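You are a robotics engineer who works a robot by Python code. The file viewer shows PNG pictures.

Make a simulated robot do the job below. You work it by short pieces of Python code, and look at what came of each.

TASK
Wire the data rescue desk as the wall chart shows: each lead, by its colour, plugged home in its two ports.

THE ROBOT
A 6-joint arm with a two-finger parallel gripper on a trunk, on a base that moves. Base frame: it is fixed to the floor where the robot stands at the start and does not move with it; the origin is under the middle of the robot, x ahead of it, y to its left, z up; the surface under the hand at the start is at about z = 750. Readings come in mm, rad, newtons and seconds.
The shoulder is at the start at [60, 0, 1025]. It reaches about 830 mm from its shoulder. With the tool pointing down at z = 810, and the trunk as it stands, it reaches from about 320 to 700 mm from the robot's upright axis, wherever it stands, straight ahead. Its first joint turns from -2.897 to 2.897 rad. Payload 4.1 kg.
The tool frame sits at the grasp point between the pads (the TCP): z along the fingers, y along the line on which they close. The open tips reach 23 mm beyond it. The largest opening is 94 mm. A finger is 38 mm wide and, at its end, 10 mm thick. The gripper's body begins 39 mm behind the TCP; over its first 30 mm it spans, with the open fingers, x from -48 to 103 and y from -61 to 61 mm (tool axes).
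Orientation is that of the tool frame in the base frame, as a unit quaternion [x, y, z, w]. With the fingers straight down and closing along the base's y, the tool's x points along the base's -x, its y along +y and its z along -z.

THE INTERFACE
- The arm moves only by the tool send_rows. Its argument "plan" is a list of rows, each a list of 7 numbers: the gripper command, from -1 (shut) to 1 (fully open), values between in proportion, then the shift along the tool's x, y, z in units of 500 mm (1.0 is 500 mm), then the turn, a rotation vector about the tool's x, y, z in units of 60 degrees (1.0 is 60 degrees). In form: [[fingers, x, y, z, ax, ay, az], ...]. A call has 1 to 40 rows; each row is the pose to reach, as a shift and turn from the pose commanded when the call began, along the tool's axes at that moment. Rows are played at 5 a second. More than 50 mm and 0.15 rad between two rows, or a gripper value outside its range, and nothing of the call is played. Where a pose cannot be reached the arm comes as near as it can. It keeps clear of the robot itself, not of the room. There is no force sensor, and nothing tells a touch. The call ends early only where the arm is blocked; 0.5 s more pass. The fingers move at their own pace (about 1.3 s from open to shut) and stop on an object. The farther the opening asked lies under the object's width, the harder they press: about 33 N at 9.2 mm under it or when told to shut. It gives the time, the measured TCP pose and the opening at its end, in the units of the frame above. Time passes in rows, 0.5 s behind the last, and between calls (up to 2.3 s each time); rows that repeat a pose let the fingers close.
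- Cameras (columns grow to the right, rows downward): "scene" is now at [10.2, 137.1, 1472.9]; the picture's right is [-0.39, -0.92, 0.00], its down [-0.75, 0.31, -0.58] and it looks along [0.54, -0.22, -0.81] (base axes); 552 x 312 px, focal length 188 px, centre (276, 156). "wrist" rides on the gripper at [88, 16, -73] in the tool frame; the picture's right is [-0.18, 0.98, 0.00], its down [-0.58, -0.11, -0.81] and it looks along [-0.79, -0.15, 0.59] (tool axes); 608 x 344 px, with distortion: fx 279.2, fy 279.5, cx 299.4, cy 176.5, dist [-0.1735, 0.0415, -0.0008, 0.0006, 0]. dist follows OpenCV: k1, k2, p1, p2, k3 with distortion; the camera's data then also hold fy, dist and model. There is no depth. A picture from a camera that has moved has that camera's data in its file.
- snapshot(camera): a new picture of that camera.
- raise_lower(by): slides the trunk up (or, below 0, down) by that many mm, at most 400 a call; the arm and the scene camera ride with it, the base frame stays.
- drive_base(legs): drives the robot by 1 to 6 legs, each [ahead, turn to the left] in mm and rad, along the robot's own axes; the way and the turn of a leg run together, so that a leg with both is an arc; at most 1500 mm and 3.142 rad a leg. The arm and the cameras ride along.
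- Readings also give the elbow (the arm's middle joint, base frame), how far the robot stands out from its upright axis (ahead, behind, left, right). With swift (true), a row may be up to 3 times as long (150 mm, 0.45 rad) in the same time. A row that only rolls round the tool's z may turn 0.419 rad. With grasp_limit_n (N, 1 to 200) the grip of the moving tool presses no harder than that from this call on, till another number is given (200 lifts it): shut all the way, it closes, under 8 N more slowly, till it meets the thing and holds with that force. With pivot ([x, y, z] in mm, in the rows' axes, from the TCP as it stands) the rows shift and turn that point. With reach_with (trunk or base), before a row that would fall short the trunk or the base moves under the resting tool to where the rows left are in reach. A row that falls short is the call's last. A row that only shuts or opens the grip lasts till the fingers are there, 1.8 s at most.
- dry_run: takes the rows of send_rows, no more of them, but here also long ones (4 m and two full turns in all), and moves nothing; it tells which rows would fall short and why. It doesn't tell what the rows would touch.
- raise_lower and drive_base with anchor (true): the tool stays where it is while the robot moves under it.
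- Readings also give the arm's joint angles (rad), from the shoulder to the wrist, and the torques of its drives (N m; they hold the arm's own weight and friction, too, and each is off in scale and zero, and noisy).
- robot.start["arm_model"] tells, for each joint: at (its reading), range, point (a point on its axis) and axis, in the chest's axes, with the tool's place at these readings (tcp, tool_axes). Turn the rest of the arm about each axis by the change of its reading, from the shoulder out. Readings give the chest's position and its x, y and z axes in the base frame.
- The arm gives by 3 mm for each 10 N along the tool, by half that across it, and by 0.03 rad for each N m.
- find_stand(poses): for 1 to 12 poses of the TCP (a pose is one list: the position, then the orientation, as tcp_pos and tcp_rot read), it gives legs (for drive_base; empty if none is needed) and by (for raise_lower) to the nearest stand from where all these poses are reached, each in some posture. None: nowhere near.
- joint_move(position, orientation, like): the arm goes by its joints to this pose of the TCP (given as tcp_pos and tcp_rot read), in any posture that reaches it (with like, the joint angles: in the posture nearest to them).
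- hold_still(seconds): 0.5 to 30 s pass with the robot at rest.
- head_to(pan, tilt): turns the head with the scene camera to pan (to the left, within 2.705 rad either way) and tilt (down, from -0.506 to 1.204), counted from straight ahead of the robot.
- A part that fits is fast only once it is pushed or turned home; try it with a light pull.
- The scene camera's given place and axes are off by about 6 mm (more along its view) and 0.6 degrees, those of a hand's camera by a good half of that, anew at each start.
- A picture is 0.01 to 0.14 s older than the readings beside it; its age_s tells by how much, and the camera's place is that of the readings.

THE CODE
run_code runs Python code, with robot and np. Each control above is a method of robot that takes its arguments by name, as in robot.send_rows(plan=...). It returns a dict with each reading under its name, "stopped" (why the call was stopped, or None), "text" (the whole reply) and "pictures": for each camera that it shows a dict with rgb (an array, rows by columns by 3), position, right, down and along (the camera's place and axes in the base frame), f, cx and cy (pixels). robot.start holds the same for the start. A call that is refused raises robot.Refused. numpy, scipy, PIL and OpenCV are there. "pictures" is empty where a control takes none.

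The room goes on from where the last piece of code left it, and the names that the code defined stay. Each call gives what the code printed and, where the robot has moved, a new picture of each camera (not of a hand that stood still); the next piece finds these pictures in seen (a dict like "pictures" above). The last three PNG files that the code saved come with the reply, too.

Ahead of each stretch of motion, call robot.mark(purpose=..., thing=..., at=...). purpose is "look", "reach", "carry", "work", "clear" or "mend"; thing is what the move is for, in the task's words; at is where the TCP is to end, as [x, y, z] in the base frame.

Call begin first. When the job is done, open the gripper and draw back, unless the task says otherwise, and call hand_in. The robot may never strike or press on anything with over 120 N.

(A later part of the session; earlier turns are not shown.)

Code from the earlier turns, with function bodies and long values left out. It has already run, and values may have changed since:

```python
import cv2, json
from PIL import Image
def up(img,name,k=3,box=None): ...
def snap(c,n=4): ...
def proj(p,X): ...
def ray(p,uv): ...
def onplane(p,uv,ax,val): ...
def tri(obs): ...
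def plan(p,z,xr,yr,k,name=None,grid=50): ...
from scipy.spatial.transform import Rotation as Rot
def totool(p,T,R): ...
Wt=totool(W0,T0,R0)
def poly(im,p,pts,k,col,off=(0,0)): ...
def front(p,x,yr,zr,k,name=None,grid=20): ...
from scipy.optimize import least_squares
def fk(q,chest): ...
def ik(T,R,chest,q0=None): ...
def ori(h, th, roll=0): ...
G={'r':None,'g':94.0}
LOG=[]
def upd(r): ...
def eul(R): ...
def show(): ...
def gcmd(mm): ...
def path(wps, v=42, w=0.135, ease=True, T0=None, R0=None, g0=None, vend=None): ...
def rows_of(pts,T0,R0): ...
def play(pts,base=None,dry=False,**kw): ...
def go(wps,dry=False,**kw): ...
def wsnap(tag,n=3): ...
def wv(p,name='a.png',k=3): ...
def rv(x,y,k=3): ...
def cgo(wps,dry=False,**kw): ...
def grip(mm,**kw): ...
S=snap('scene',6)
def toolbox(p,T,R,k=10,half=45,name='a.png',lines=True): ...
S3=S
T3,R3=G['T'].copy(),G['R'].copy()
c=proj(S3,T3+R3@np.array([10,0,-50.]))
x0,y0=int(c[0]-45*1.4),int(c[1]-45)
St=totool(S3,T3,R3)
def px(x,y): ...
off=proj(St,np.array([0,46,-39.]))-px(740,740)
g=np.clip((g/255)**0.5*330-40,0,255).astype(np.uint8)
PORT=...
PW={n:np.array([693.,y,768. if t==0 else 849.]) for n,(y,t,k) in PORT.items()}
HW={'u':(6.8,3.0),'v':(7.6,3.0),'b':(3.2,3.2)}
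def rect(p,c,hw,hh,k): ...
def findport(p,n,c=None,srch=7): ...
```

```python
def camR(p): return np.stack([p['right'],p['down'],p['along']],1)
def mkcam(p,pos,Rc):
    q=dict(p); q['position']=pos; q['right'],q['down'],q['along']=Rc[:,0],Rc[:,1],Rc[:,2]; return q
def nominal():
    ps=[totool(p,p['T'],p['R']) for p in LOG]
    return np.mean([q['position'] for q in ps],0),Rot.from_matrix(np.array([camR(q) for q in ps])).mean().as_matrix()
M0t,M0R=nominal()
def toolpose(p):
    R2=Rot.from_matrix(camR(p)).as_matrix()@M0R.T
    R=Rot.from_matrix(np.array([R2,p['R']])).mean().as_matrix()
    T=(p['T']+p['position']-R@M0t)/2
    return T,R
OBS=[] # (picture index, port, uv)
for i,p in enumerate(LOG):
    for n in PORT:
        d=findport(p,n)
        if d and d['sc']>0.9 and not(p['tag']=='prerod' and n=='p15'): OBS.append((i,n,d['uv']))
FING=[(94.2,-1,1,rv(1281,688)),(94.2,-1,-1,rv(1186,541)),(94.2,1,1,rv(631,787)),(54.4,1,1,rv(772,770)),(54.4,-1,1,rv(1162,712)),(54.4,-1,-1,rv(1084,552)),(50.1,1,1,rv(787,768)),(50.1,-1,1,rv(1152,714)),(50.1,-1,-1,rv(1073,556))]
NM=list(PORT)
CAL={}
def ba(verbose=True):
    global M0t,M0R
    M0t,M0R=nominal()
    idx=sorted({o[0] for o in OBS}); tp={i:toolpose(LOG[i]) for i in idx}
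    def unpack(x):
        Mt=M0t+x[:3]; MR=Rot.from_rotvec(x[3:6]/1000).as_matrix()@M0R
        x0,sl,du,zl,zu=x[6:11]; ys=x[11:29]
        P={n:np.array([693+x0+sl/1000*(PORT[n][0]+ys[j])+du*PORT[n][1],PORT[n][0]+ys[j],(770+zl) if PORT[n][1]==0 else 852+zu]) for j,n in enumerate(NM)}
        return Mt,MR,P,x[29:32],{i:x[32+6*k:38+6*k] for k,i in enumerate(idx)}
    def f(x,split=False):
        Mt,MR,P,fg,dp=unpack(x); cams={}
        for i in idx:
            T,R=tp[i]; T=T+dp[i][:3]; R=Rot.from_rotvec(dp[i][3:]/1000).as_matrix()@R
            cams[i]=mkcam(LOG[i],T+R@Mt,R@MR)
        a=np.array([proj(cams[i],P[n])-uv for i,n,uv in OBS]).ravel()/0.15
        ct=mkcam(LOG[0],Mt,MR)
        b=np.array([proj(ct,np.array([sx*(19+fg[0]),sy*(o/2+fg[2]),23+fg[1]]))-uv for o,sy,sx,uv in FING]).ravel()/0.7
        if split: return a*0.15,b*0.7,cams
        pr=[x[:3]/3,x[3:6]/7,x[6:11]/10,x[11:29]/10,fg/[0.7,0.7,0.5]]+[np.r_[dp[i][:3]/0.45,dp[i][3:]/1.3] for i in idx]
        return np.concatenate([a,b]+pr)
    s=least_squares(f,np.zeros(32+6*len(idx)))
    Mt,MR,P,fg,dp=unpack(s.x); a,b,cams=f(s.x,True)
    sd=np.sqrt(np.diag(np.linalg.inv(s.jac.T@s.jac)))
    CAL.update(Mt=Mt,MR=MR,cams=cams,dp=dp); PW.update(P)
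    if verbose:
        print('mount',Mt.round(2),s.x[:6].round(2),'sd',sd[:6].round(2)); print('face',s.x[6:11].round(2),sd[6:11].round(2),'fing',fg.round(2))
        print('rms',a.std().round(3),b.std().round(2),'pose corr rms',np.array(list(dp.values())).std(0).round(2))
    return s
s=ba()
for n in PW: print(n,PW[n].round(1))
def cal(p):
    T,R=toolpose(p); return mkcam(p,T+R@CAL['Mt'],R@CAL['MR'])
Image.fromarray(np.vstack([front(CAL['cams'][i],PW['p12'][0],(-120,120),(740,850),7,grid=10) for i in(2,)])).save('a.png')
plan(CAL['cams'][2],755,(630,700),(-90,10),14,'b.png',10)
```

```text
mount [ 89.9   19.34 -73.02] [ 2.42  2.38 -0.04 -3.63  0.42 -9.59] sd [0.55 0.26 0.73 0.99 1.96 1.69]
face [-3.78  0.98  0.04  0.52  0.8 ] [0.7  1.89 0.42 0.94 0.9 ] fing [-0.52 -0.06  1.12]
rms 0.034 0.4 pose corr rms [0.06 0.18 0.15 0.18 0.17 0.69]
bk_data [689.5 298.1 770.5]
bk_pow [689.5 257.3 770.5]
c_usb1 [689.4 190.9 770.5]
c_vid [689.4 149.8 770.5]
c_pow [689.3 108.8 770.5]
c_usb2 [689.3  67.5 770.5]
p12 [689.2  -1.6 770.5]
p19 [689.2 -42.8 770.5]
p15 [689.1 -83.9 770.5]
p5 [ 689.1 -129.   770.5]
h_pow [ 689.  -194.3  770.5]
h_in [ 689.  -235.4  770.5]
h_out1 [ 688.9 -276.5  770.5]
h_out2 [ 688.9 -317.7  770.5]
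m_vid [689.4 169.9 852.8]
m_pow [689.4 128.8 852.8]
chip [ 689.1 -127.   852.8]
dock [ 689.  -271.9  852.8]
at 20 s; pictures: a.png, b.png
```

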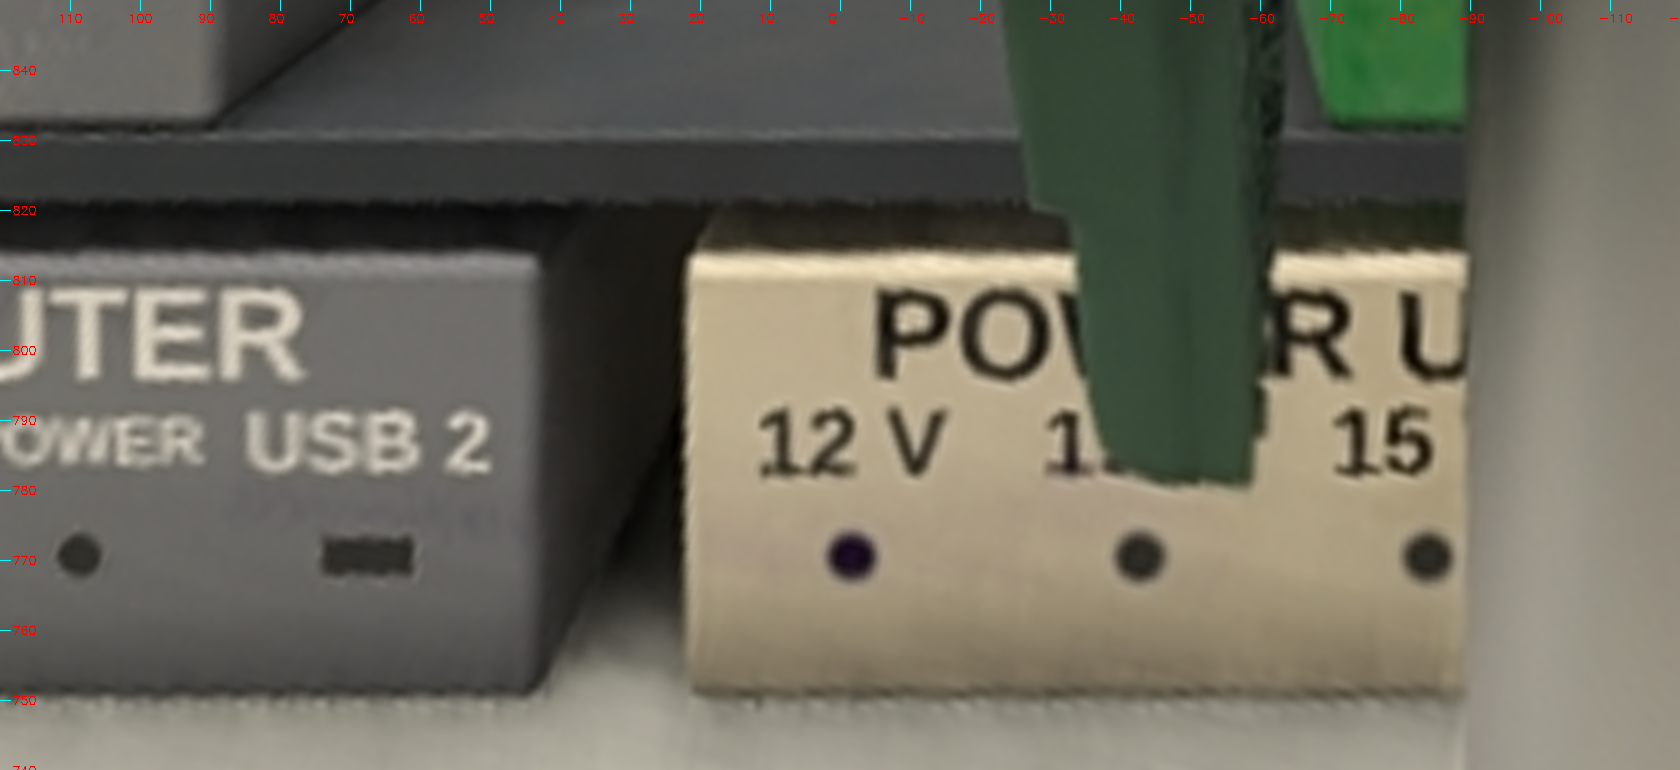

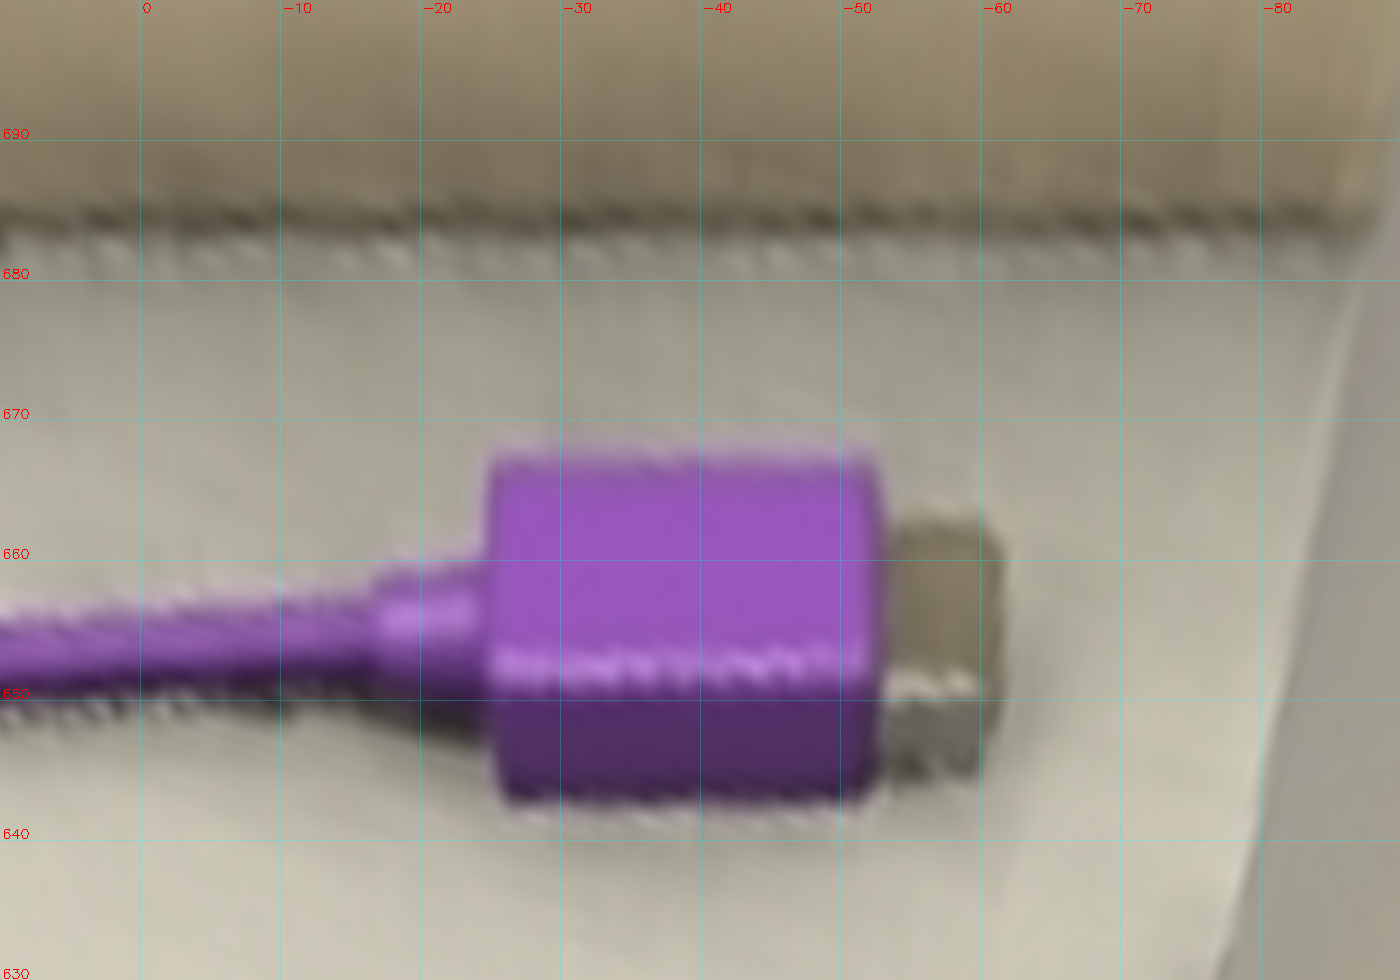

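```python
DESK=750.5
def dirv(h): return np.array([np.cos(np.radians(h)),np.sin(np.radians(h)),0])
def gpose(F,h,th=23,m=0.7,press=0.0):
    t=np.radians(th); T=np.array([F[0],F[1],0.])-dirv(h)*(19*np.cos(t)+23*np.sin(t)+m); T[2]=DESK+19*np.sin(t)+23*np.cos(t)-press
    return T,ori(h,th)
T,R=gpose([659,463],90)
wp=[([600,385,900],ori(90,18),40),(T+[0,-5,42],R,40)]
cgo(wp+[(T,R,40)],dry=True)
robot.mark(purpose="reach",thing="purple lead, left plug",at=list(T))
cgo(wp)
W=wsnap('hover purple L'); wv(W)
plan(cal(W),755,(620,700),(390,490),12,'b.png',10)
```

```text
every row is in reach
t 23.2 tcp [659.2, 430.5, 821.1] h/tilt/roll [9.017e+01 2.324e+01 5.000e-02] open 40.8 q [-0.607, 1.145, 0.0, 0.689, 0.372, 1.098, -1.101] chest [77.9, -0.1, 939.9] stopped None
at 23 s; pictures: scene, wrist, a.png, b.png
```

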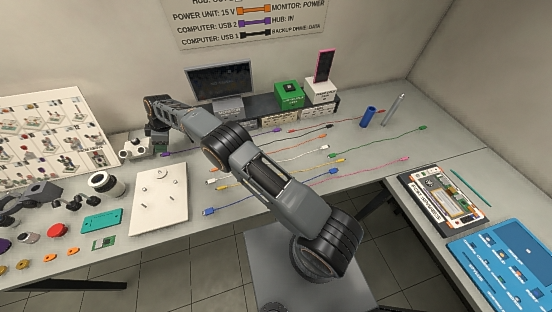

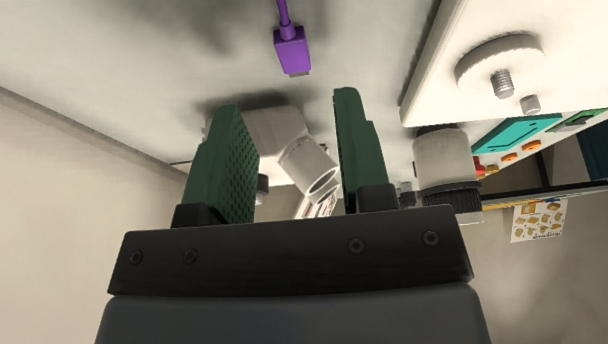

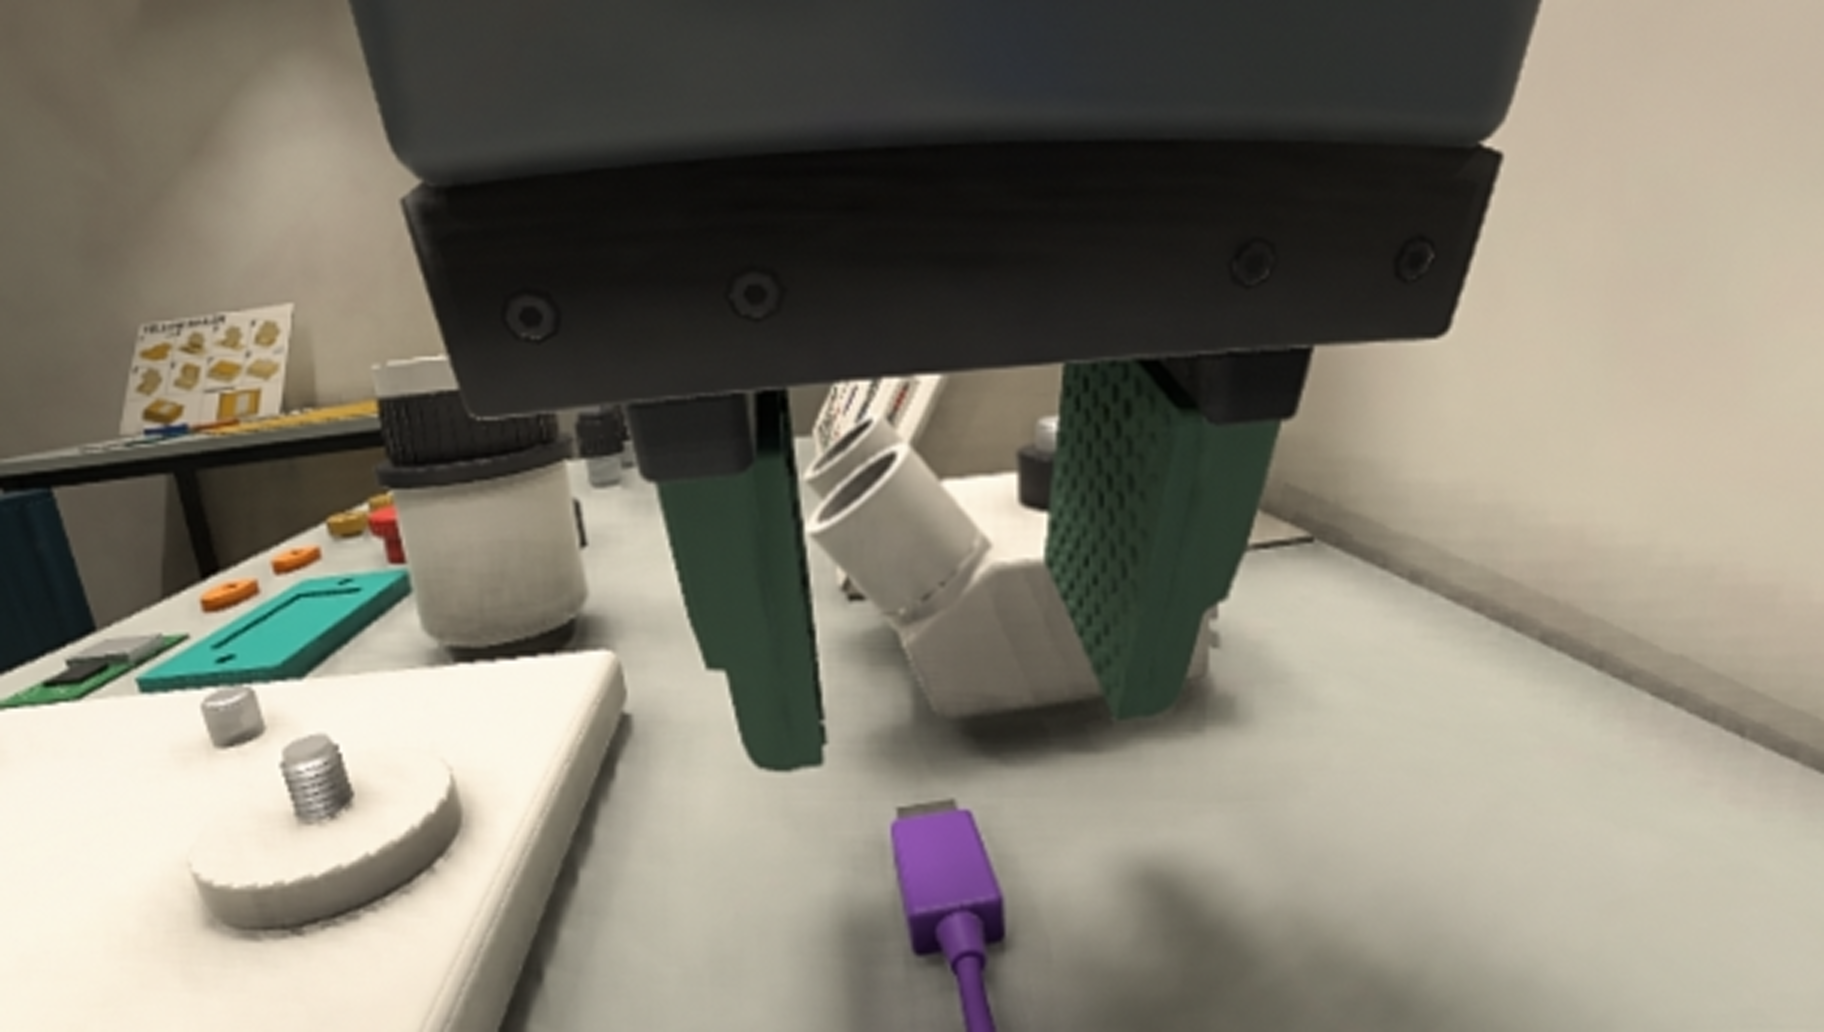

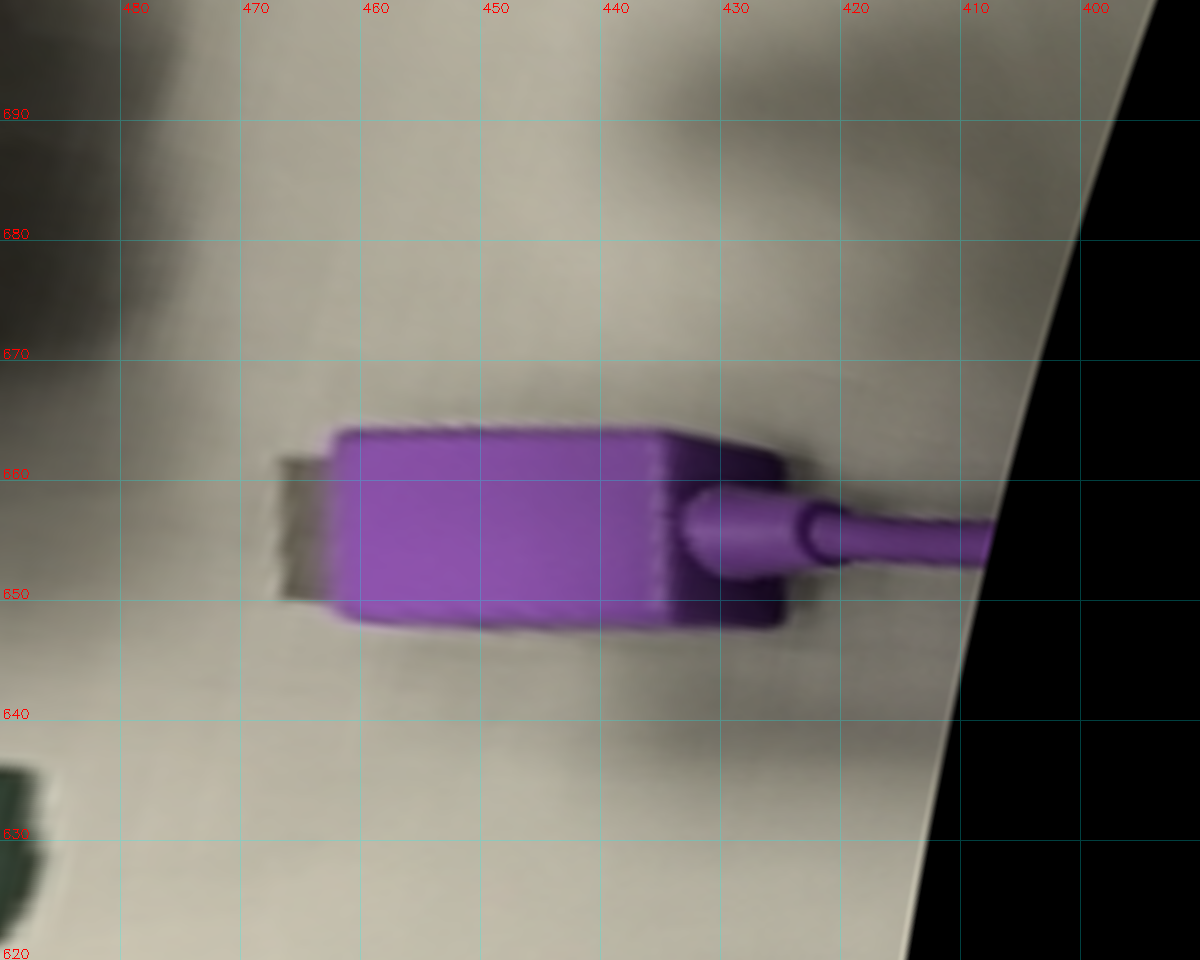

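```python
from scipy.spatial import ConvexHull
from scipy.ndimage import map_coordinates
DIM={'u':dict(L=27.5,W=16.,H=9.5,r=1.3,tl=8.7,tw=12.,th=4.5),'v':dict(L=27.5,W=21.,H=10.5,r=1.3,tl=8.7,tw=13.8,th=4.5),'b':dict(L=27.5,W=12.,H=12.,r=1.0,tl=8.,tw=5.5,th=5.5)}
_s=np.array([[np.cos(a)*np.cos(b),np.cos(a)*np.sin(b),np.sin(a)] for a in np.linspace(-np.pi/2,np.pi/2,9) for b in np.linspace(0,2*np.pi,16,endpoint=False)])
def rbox(x0,x1,W,H,r): return np.concatenate([np.array([x,y,z])+r*_s for x in(x0+r,x1-r) for y in(-W/2+r,W/2-r) for z in(-H/2+r,H/2-r)])
def rcyl(x0,x1,D0,D1,r):
    a=np.linspace(0,2*np.pi,48,endpoint=False); out=[]
    for b in np.linspace(0,np.pi/2,5):
        for x,D in((x0+r-r*np.sin(b),D0),(x1-r+r*np.sin(b),D1)):
            q=D/2-r+r*np.cos(b); out.append(np.stack([np.full_like(a,x),q*np.cos(a),q*np.sin(a)],1))
    return np.concatenate(out)
def parts(kind,d):
    if kind=='b': return rcyl(-d['L'],0,d['W'],d['W'],d['r']),rcyl(-0.5,d['tl'],d['tw'],d['tw']-1,0.6),rcyl(-d['L']-8,-d['L'],5.5,7.5,0.1)
    return rbox(-d['L'],0,d['W'],d['H'],d['r']),rbox(-0.5,d['tl'],d['tw'],d['th'],0.6),rcyl(-d['L']-8,-d['L'],5.5,7.5,0.1)
def pR(x): return Rot.from_euler('ZYX',[x[3],-x[4],x[5]],degrees=True).as_matrix() # yaw, nose-up pitch, roll
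def hull(p,pts):
    uv=proj(p,pts); h=ConvexHull(uv); return uv[h.vertices],h.vertices
def fingerpolys(p,T,R,op):
    out=[]
    for s_ in(1,-1):
        pts=np.array([[x,s_*(op/2+y),z] for x in(-19,19) for y,z in((0.8,23),(10,23),(14,0),(0.8,-30),(16,-30))])
        out.append(hull(p,T+pts@R.T)[0])
    return out
def inside(poly_,uv,m): 
    c=poly_.astype(np.float32).reshape(-1,1,2); return np.array([cv2.pointPolygonTest(c,(float(a),float(b)),True)>-m for a,b in uv])
def edgeobs(p,kind,d,x,occ,rng=2.5):
    body,tip,rel=parts(kind,d); R=pR(x); Wd=lambda a:a@R.T+x[:3]
    hv,hi=hull(p,Wd(body)); n=len(hv); seg=np.roll(hv,-1,0)-hv; ln=np.linalg.norm(seg,axis=1); cum=np.r_[0,np.cumsum(ln)]
    ss=np.arange(0,cum[-1],1.2); k=np.clip(np.searchsorted(cum,ss,'right')-1,0,n-1); t=(ss-cum[k])/ln[k]
    uv=hv[k]+seg[k]*t[:,None]; nr=np.stack([seg[k,1],-seg[k,0]],1)/ln[k][:,None]
    cab=np.concatenate([rel,rcyl(-d['L']-25,-d['L'],9,7.5,0.1)])
    keep=~inside(hull(p,Wd(cab))[0],uv,1.5)
    for o in occ: keep&=~inside(o,uv,2.0)
    H_,W_=p['rgb'].shape[:2]; keep&=(uv[:,0]>5)&(uv[:,0]<W_-5)&(uv[:,1]>5)&(uv[:,1]<H_-5)
    ds=np.arange(-rng-1,rng+1.01,0.25); img=p['rgb'].astype(float); out=[]
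    for j in np.where(keep)[0]:
        q=uv[j]+ds[:,None]*nr[j]-0.5
        pr=np.stack([map_coordinates(img[...,c],[q[:,1],q[:,0]],order=1) for c in range(3)],1)
        g=np.linalg.norm(pr[4:]-pr[:-4],axis=1); dd=ds[2:-2]; gw=g*np.exp(-0.5*(dd/(rng*0.9))**2); m=gw.argmax()
        if g[m]<9 or m<1 or m>len(g)-2: continue
        lo,hi_=max(m-4,0),min(m+5,len(g)); w=np.clip(g[lo:hi_]-0.5*g[m],0,None); e=(w*dd[lo:hi_]).sum()/w.sum()
        out.append((uv[j]+e*nr[j],nr[j]))
    return out
def supp(p,kind,d,x,ob):
    uv=hull(p,parts(kind,d)[0]@pR(x).T+x[:3])[0]; N=np.array([o[1] for o in ob]); E=np.array([o[0] for o in ob])
    return (uv@N.T).max(0)-(E*N).sum(1)
def fitplug(p,kind,x0,sig,occ=(),rngs=(7,4,2.5,1.8),d=None):
    d=d or DIM[kind]; x0=np.array(x0,float); x=x0.copy(); sig=np.array(sig,float)
    for rng in rngs:
        ob=edgeobs(p,kind,d,x,occ,rng)
        f=lambda z:np.r_[(lambda r:np.sign(r)*np.sqrt(2*(np.sqrt(1+r*r)-1)))(supp(p,kind,d,z,ob)/0.35)*0.5,(z-x0)/sig]
        s=least_squares(f,x,diff_step=None,x_scale=1); x=s.x
    r=supp(p,kind,d,x,ob); sd=np.sqrt(np.diag(np.linalg.inv(s.jac.T@s.jac)))
    return x,sd,r,ob
def drawplug(p,kind,x,ob=(),name='b.png',k=10,half=48,extra=(),d=None,ret=False):
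    d=d or DIM[kind]; R=pR(x); c=proj(p,x[:3]+R@np.array([-10,0,0.])); x0,y0=int(c[0]-half),int(c[1]-half)
    M=np.float32([[k,0,-x0*k+(k-1)/2],[0,k,-y0*k+(k-1)/2]]); im=cv2.warpAffine(p['rgb'],M,(2*half*k,2*half*k),flags=cv2.INTER_CUBIC)
    for pts,col in zip(parts(kind,d),((0,255,255),(255,255,0),(0,255,0))):
        uv=(hull(p,pts@R.T+x[:3])[0]-[x0,y0])*k-0.5; cv2.polylines(im,[(uv*16).astype(np.int32)],True,col,1,cv2.LINE_AA,4)
    for e,n in ob: cv2.circle(im,tuple(((e-[x0,y0])*k).astype(int)),2,(255,0,0),-1)
    for pts in extra: poly(im,p,pts,k,(255,0,255),(x0,y0))
    im=im[::-1,::-1].copy()
    if ret: return im
    Image.fromarray(im).save(name)
Wh=cal(W); Wr=CAL['cams'][2]; W1c=CAL['cams'][1]
xa=np.array([655.5,457.5,DESK+4.75,90,0,0]); xb=np.array([654,-52,DESK+4.75,-90,0,0.])
d=dict(DIM['u'])
for it,rng in enumerate((4,2.5,2,1.8)):
    oa=edgeobs(Wh,'u',d,xa,(),rng); ob=edgeobs(Wr,'u',d,xb,(),rng); oc=edgeobs(W1c,'u',d,xb,(),rng)
    def f(z):
        dd=dict(d,L=z[0],W=z[1],H=z[2],r=z[3]); a=np.r_[z[4:6],DESK+z[2]/2+z[10],z[6],0,0]; b=np.r_[z[7:9],DESK+z[2]/2,z[9],0,0]
        return np.r_[supp(Wh,'u',dd,a,oa),supp(Wr,'u',dd,b,ob),supp(W1c,'u',dd,b,oc),z[10]/3,(z[3]-1.3)]
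    s=least_squares(f,np.r_[d['L'],d['W'],d['H'],d['r'],xa[:2],xa[3],xb[:2],xb[3],0],loss='soft_l1',f_scale=0.3); z=s.x
    d.update(L=z[0],W=z[1],H=z[2],r=z[3]); xa=np.r_[z[4:6],DESK+z[2]/2+z[10],z[6],0,0]; xb=np.r_[z[7:9],DESK+z[2]/2,z[9],0,0]
    print(z.round(2),s.fun.std())
Image.fromarray(np.hstack([drawplug(Wh,'u',xa,oa,d=d,ret=True,half=42),drawplug(Wr,'u',xb,ob,d=d,ret=True,half=42)])).save('b.png')
```

```text
[ 27.24  14.19  10.6    1.34 654.47 449.95  90.68 653.62 -52.34 -89.38
   5.47] 0.619236256631296
[ 27.26  14.31  10.41   1.16 654.42 449.48  90.55 653.82 -52.39 -88.99
   5.97] 0.44870658622802534
[ 27.08  14.16   9.98   0.89 654.28 448.28  90.47 654.35 -52.22 -87.8
   7.11] 0.32682604347541416
[ 27.14  14.33  10.38   1.03 654.43 449.39  90.45 654.09 -52.24 -87.81
   6.02] 0.34888019477365745
at 23 s; pictures: b.png
```

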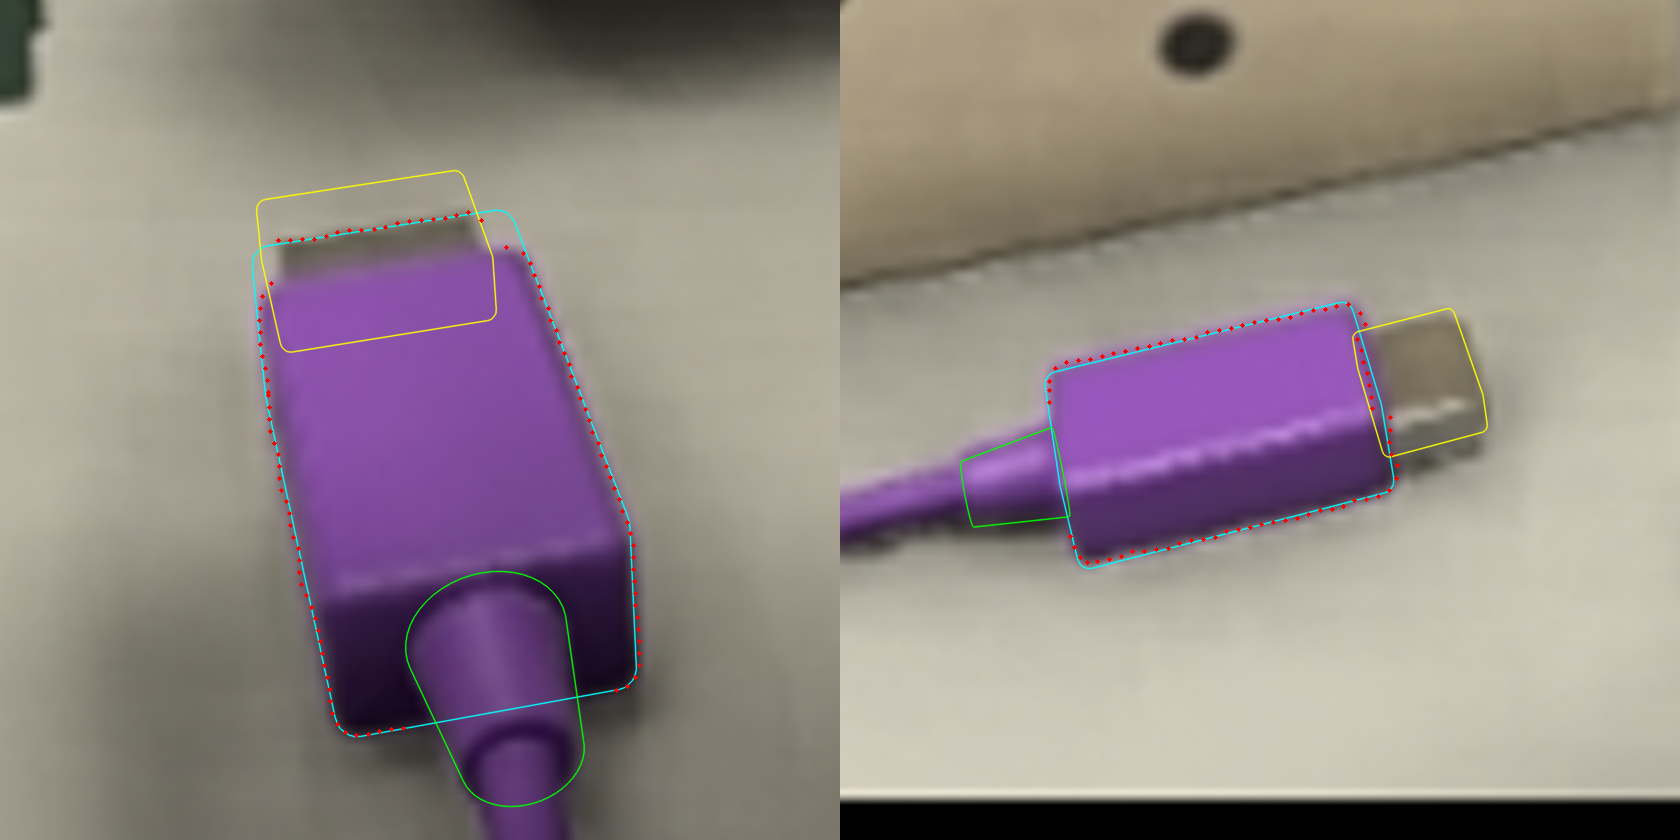

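```python
def plugness(p,kind,d,x):
    R=pR(x); img=p['rgb'].astype(float)+8
    pts=np.array([[a,b,d['H']/2] for a in np.linspace(-d['L']*0.8,-d['L']*0.25,6) for b in(-2,0,2)])@R.T+x[:3]
    q=proj(p,pts)-0.5; ref=np.median(np.stack([map_coordinates(img[...,c],[q[:,1],q[:,0]],order=1) for c in range(3)],1),0)
    ch=lambda a:(a/np.linalg.norm(a,axis=-1,keepdims=True))
    grey=np.array([0.60,0.585,0.545]); cr=ch(ref); sat=np.linalg.norm(cr-grey)
    if sat>0.16:
        v=(cr-grey)/sat; return np.clip(((ch(img)-grey)@v)/sat*1.3,0,1)
    lum=img.mean(-1); l0=ref.mean()
    if l0>130: return np.clip((lum-0.6*l0)/(0.35*l0),0,1)
    return np.clip((l0+45-lum)/35,0,1)
def edgeobs(p,kind,d,x,occ,rng=2.5):
    body,tip,rel=parts(kind,d); R=pR(x); Wd=lambda a:a@R.T+x[:3]; PL=plugness(p,kind,d,x)
    hv,hi=hull(p,Wd(body)); n=len(hv); seg=np.roll(hv,-1,0)-hv; ln=np.linalg.norm(seg,axis=1); cum=np.r_[0,np.cumsum(ln)]
    ss=np.arange(0,cum[-1],1.2); k=np.clip(np.searchsorted(cum,ss,'right')-1,0,n-1); t=(ss-cum[k])/ln[k]
    uv=hv[k]+seg[k]*t[:,None]; nr=np.stack([seg[k,1],-seg[k,0]],1)/ln[k][:,None]
    cab=np.concatenate([rel,rcyl(-d['L']-25,-d['L'],9,7.5,0.1)])
    keep=~inside(hull(p,Wd(cab))[0],uv,1.0)
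    for o in occ: keep&=~inside(o,uv,1.0)
    H_,W_=p['rgb'].shape[:2]; keep&=(uv[:,0]>5)&(uv[:,0]<W_-5)&(uv[:,1]>5)&(uv[:,1]<H_-5)
    ds=np.arange(-rng-1,rng+1.01,0.25); img=p['rgb'].astype(float); out=[]
    for j in np.where(keep)[0]:
        q=uv[j]+ds[:,None]*nr[j]-0.5
        pr=np.stack([map_coordinates(img[...,c],[q[:,1],q[:,0]],order=1) for c in range(3)],1)
        pl=map_coordinates(PL,[q[:,1],q[:,0]],order=1); dp=cv2.blur(np.clip(pl[:-4]-pl[4:],0,None)[None],(5,1))[0]
        g=np.linalg.norm(pr[4:]-pr[:-4],axis=1); dd=ds[2:-2]; gw=g*(dp+0.01)*np.exp(-0.5*(dd/(rng*1.1))**2); m=gw.argmax()
        if g[m]<8 or m<1 or m>len(g)-2: continue
        lo,hi_=max(m-4,0),min(m+5,len(g)); w=np.clip(g[lo:hi_]-0.5*g[m],0,None); e=(w*dd[lo:hi_]).sum()/w.sum()
        out.append((uv[j]+e*nr[j],nr[j]))
    return out
xa=np.array([655.5,457.5,DESK+4.75,90,0,0]); xb=np.array([654,-52,DESK+4.75,-90,0,0.])
d=dict(DIM['u'])
for it,rng in enumerate((4,2.5,2,1.8)):
    oa=edgeobs(Wh,'u',d,xa,(),rng); ob=edgeobs(Wr,'u',d,xb,(),rng); oc=edgeobs(W1c,'u',d,xb,(),rng)
    def f(z):
        dd=dict(d,L=z[0],W=z[1],H=z[2],r=z[3]); a=np.r_[z[4:6],DESK+z[2]/2+z[10],z[6],0,0]; b=np.r_[z[7:9],DESK+z[2]/2,z[9],0,0]
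        return np.r_[supp(Wh,'u',dd,a,oa),supp(Wr,'u',dd,b,ob),0.3*supp(W1c,'u',dd,b,oc),z[10],(z[3]-1.3)]
    s=least_squares(f,np.r_[d['L'],d['W'],d['H'],d['r'],xa[:2],xa[3],xb[:2],xb[3],0],loss='soft_l1',f_scale=0.3); z=s.x
    d.update(L=z[0],W=z[1],H=z[2],r=z[3]); xa=np.r_[z[4:6],DESK+z[2]/2+z[10],z[6],0,0]; xb=np.r_[z[7:9],DESK+z[2]/2,z[9],0,0]
    print(z.round(2),s.fun.std())
Image.fromarray(np.hstack([drawplug(Wh,'u',xa,oa,d=d,ret=True,half=42),drawplug(Wr,'u',xb,ob,d=d,ret=True,half=42)])).save('b.png')
```

```text
[ 2.7330e+01  1.5350e+01  1.0130e+01  1.6900e+00  6.5543e+02  4.5583e+02
  9.0660e+01  6.5396e+02 -5.2480e+01 -8.9550e+01 -1.3000e-01] 0.17955803772089765
[ 2.7410e+01  1.5440e+01  9.8600e+00  1.4400e+00  6.5552e+02  4.5593e+02
  9.0250e+01  6.5417e+02 -5.2540e+01 -8.9290e+01 -3.0000e-02] 0.14800497741199914
[ 2.7400e+01  1.5530e+01  9.9600e+00  1.5000e+00  6.5555e+02  4.5581e+02
  9.0060e+01  6.5412e+02 -5.2530e+01 -8.9290e+01 -1.0000e-02] 0.15465674796901044
[ 2.7410e+01  1.5540e+01  9.9700e+00  1.5100e+00  6.5551e+02  4.5579e+02
  9.0170e+01  6.5411e+02 -5.2560e+01 -8.9300e+01  1.0000e-02] 0.15637433659836408
at 23 s; pictures: b.png
```

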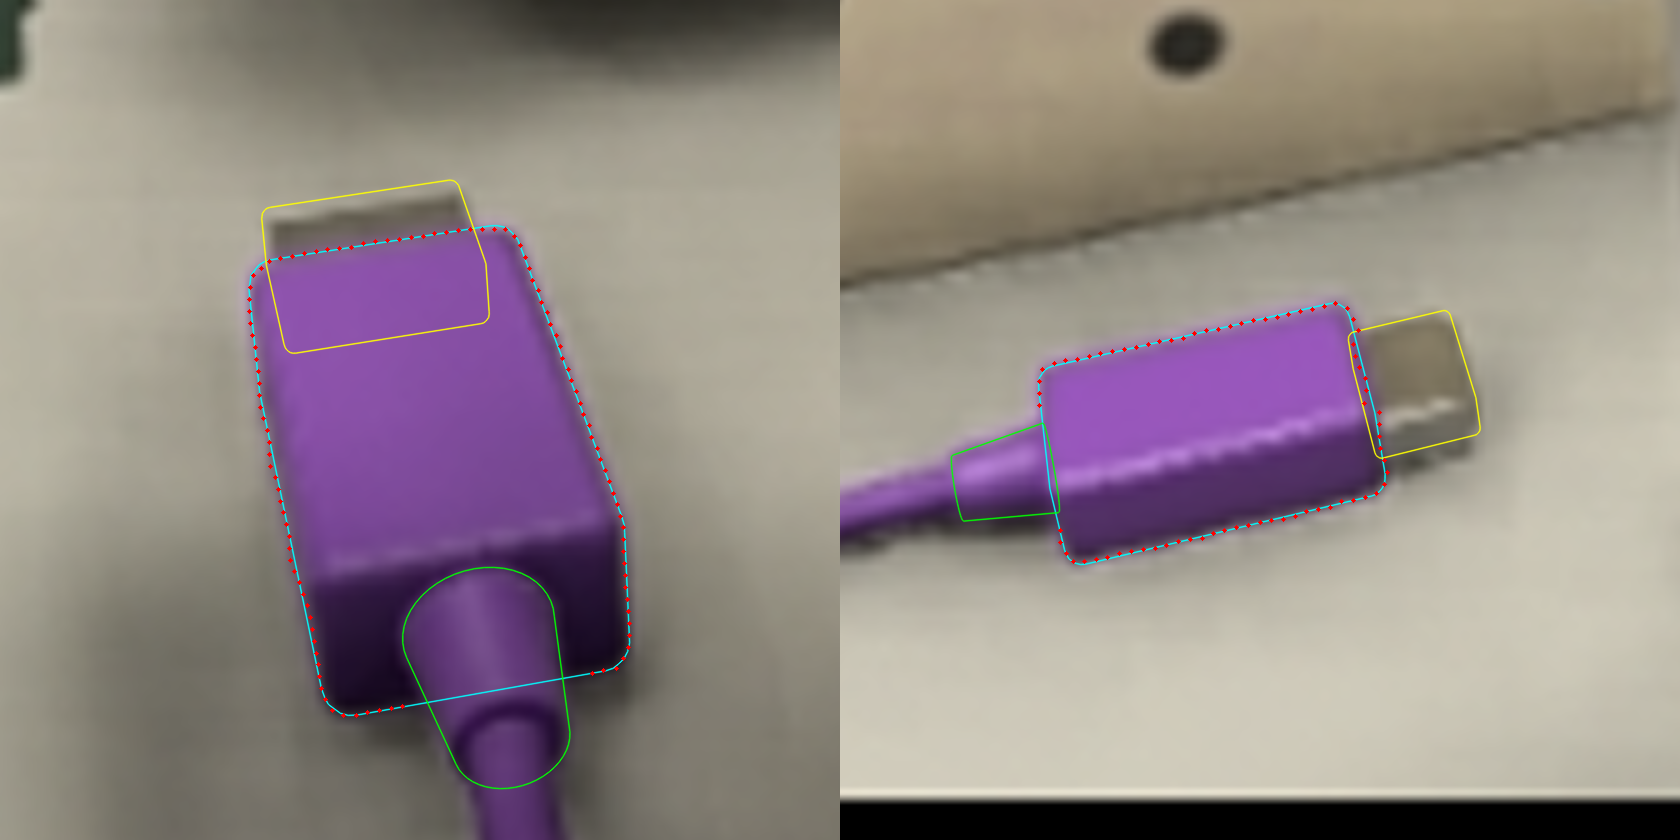

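```python
np.set_printoptions(suppress=True,precision=2,linewidth=150)
DIM['u'].update(L=27.4,W=15.55,H=10.0,r=1.5,tl=8.3)
def descend(Wp,x,th=23,m=0.7,press=1.2,op=30,v=16):
    T,R=gpose(x[:2],x[3],th,m,press); Tm,Rm=toolpose(Wp); e=G['cT']-Tm
    Tc=T+e; mid=Tc+[0,0,0.4*(G['cT'][2]-Tc[2])]
    cgo([(mid,R,op),(Tc,R,op)],v=v); print('target',T,'offset',e)
    return T,R
def intool(x,T,R): return R.T@(x[:3]-T),R.T@pR(x)
def fromtool(h,T,R):
    a=Rot.from_matrix(R@h[1]).as_euler('ZYX',degrees=True); return np.r_[T+R@h[0],a[0],-a[1],a[2]]
# plug frame fixed to the tool: x along the plug when the tool leans by th
def handcam(p,th):
    Rl=ori(0,th); return mkcam(p,Rl@CAL['Mt'],Rl@CAL['MR']),Rl
def inhand(p,kind,th=23,m=0.7,x0=None,name='b.png',sig=(1.5,0.35,0.6,0.7,3,1.0),rngs=(4,2.5,1.8)):
    c,Rl=handcam(p,th); t=np.radians(th)
    if x0 is None: x0=np.array([19*np.cos(t)+23*np.sin(t)+m,0,-(19*np.sin(t)+23*np.cos(t))+DIM[kind]['H']/2,0,0,0])
    occ=fingerpolys(c,np.zeros(3),Rl,p['open'])
    x,sd,r,ob=fitplug(c,kind,x0,sig,occ,rngs)
    print('in hand',x,'(expected',x0[:3],') sd',sd,'rms %.2f n %d'%(r.std(),len(r)))
    if name: drawplug(c,kind,x,ob,name,half=42)
    return x
xPL=xa.copy(); Whov=W
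T,R=descend(Whov,xa)
W=wsnap('at purple L'); print(toolpose(W)[0])
x1,sd,r,ob=fitplug(cal(W),'u',xa,[2,2,2,2,0.01,0.01],fingerpolys(cal(W),*toolpose(W),W['open']),(3,2,1.8)); print(x1,sd)
drawplug(cal(W),'u',x1,ob,'a.png',half=60,k=8)
```

```text
t 24.4 tcp [654.4, 428.5, 779.4] h/tilt/roll [90.17 23.08  0.05] open 29.7 q [-0.607, 1.173, 0.0, 0.763, 0.394, 1.004, -1.147] chest [77.9, -0.1, 939.9] stopped None
target [655.6  428.61 777.9 ] offset [ 0.02 -0.41  0.05]
[654.36 428.98 779.23]
[654.74 457.3  755.44  90.46   0.    -0.  ] [0.12 0.55 0.24 0.28 0.01 0.01]
at 24 s; pictures: scene, wrist, a.png
```

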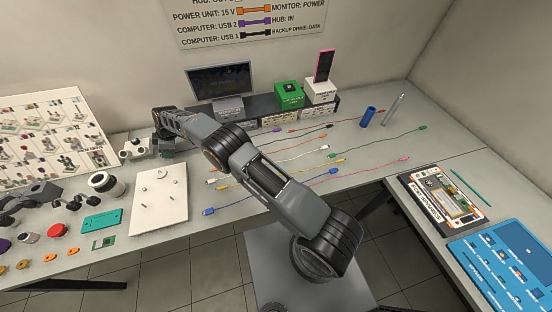

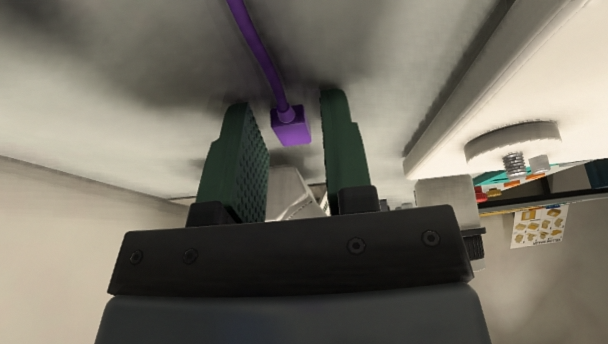

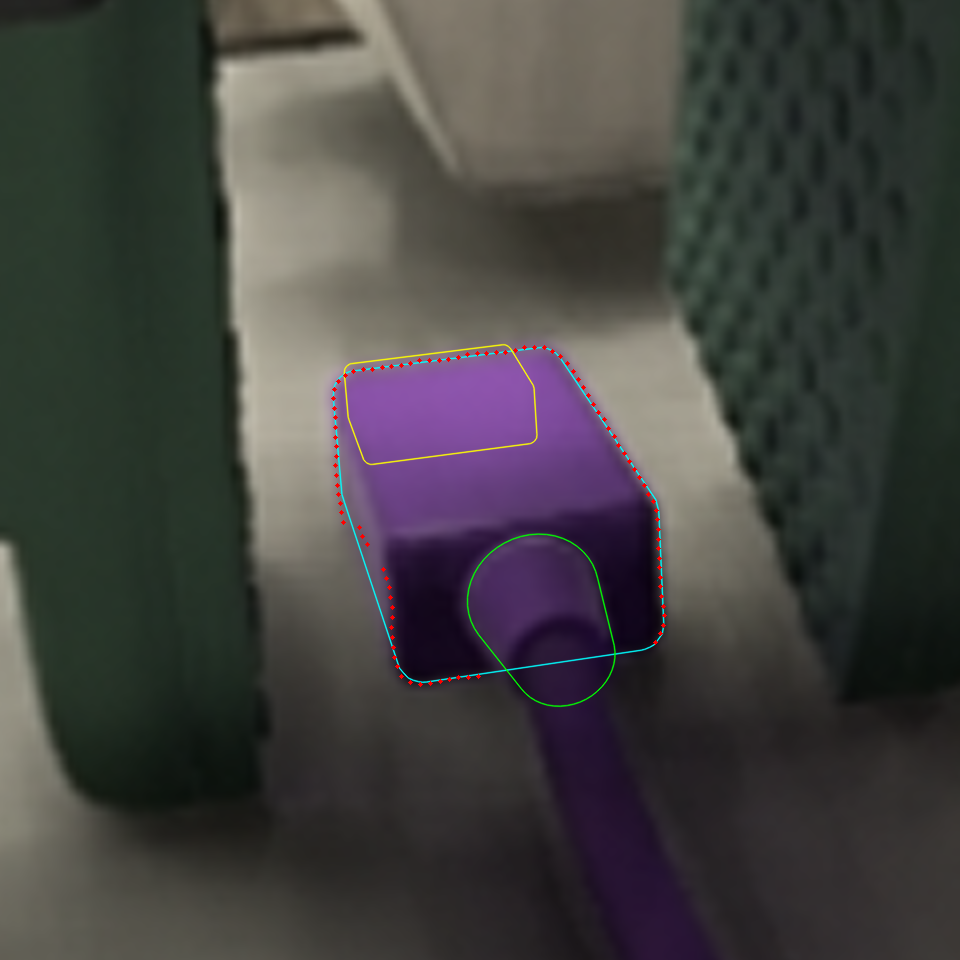

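```python
grip(0)
W=wsnap('grip purple L'); xh=inhand(W,'u')
```

```text
t 25.3 tcp [654.4, 428.6, 779.4] h/tilt/roll [90.17 23.24  0.05] open 14.7 q [-0.607, 1.173, 0.0, 0.763, 0.394, 1.004, -1.147] chest [77.9, -0.1, 939.9] stopped None
in hand [ 27.7    0.13 -23.57  -0.43   1.25   0.4 ] (expected [ 27.18   0.   -23.6 ] ) sd [0.98 0.21 0.35 0.45 1.11 0.83] rms 0.45 n 37
at 25 s; pictures: scene, wrist, b.png
```

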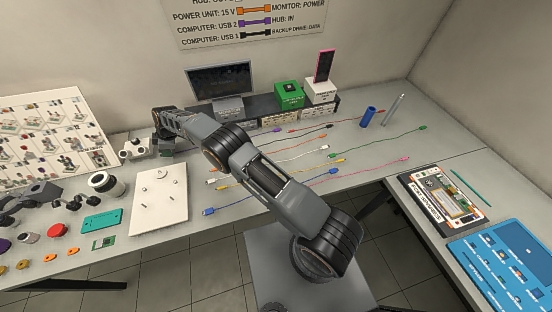

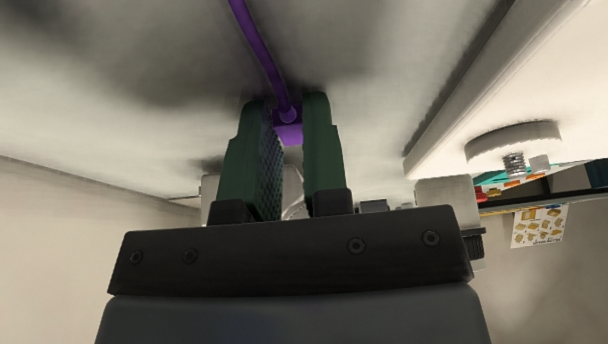

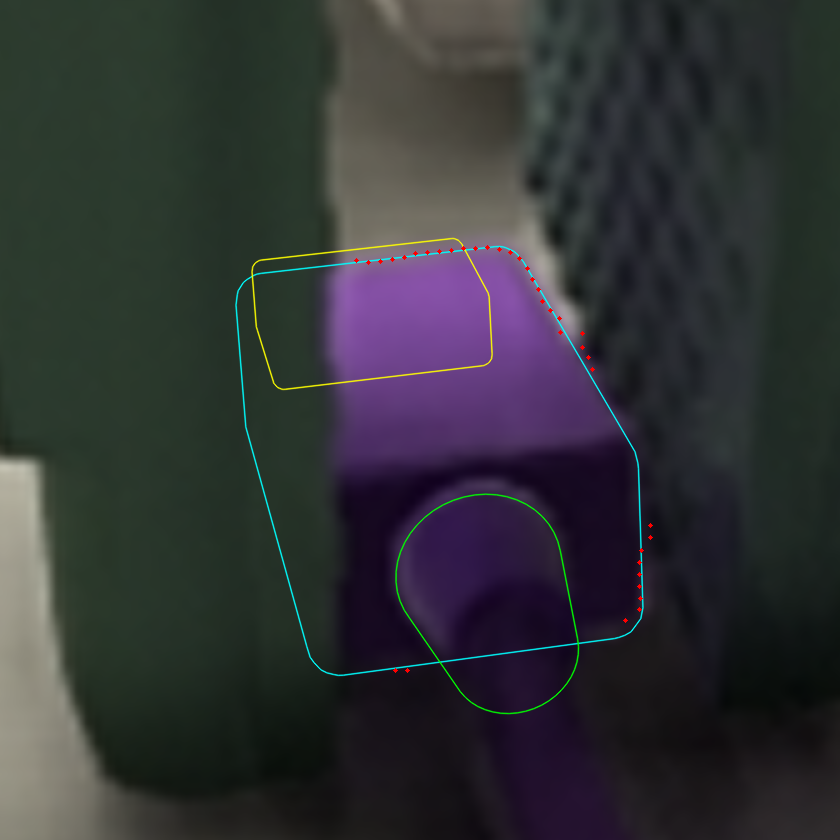

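```python
robot.mark(purpose="carry",thing="purple lead to COMPUTER: USB 2",at=[440,230,1030])
T=G['cT']
cgo([(T+[-3,-3,35],ori(90,23),0),([585,385,890],ori(88,23),0),([440,230,1030],ori(85,23),0)],v=36)
W=wsnap('lift purple'); xh=inhand(W,'u')
S=snap('scene'); up(S['rgb'],'a.png',5,(110,60,400,240))
```

```text
t 28.3 tcp [438.8, 230.3, 1031.4] h/tilt/roll [85.23 23.19  0.15] open 14.7 q [-0.497, -0.106, 0.0, 1.965, 0.382, 1.084, -1.136] chest [77.9, -0.1, 939.9] stopped None
in hand [ 28.39   0.19 -23.26   0.02   1.67  -0.25] (expected [ 27.18   0.   -23.6 ] ) sd [0.95 0.26 0.36 0.52 0.79 0.81] rms 0.42 n 40
at 28 s; pictures: scene, wrist, b.png, a.png
```

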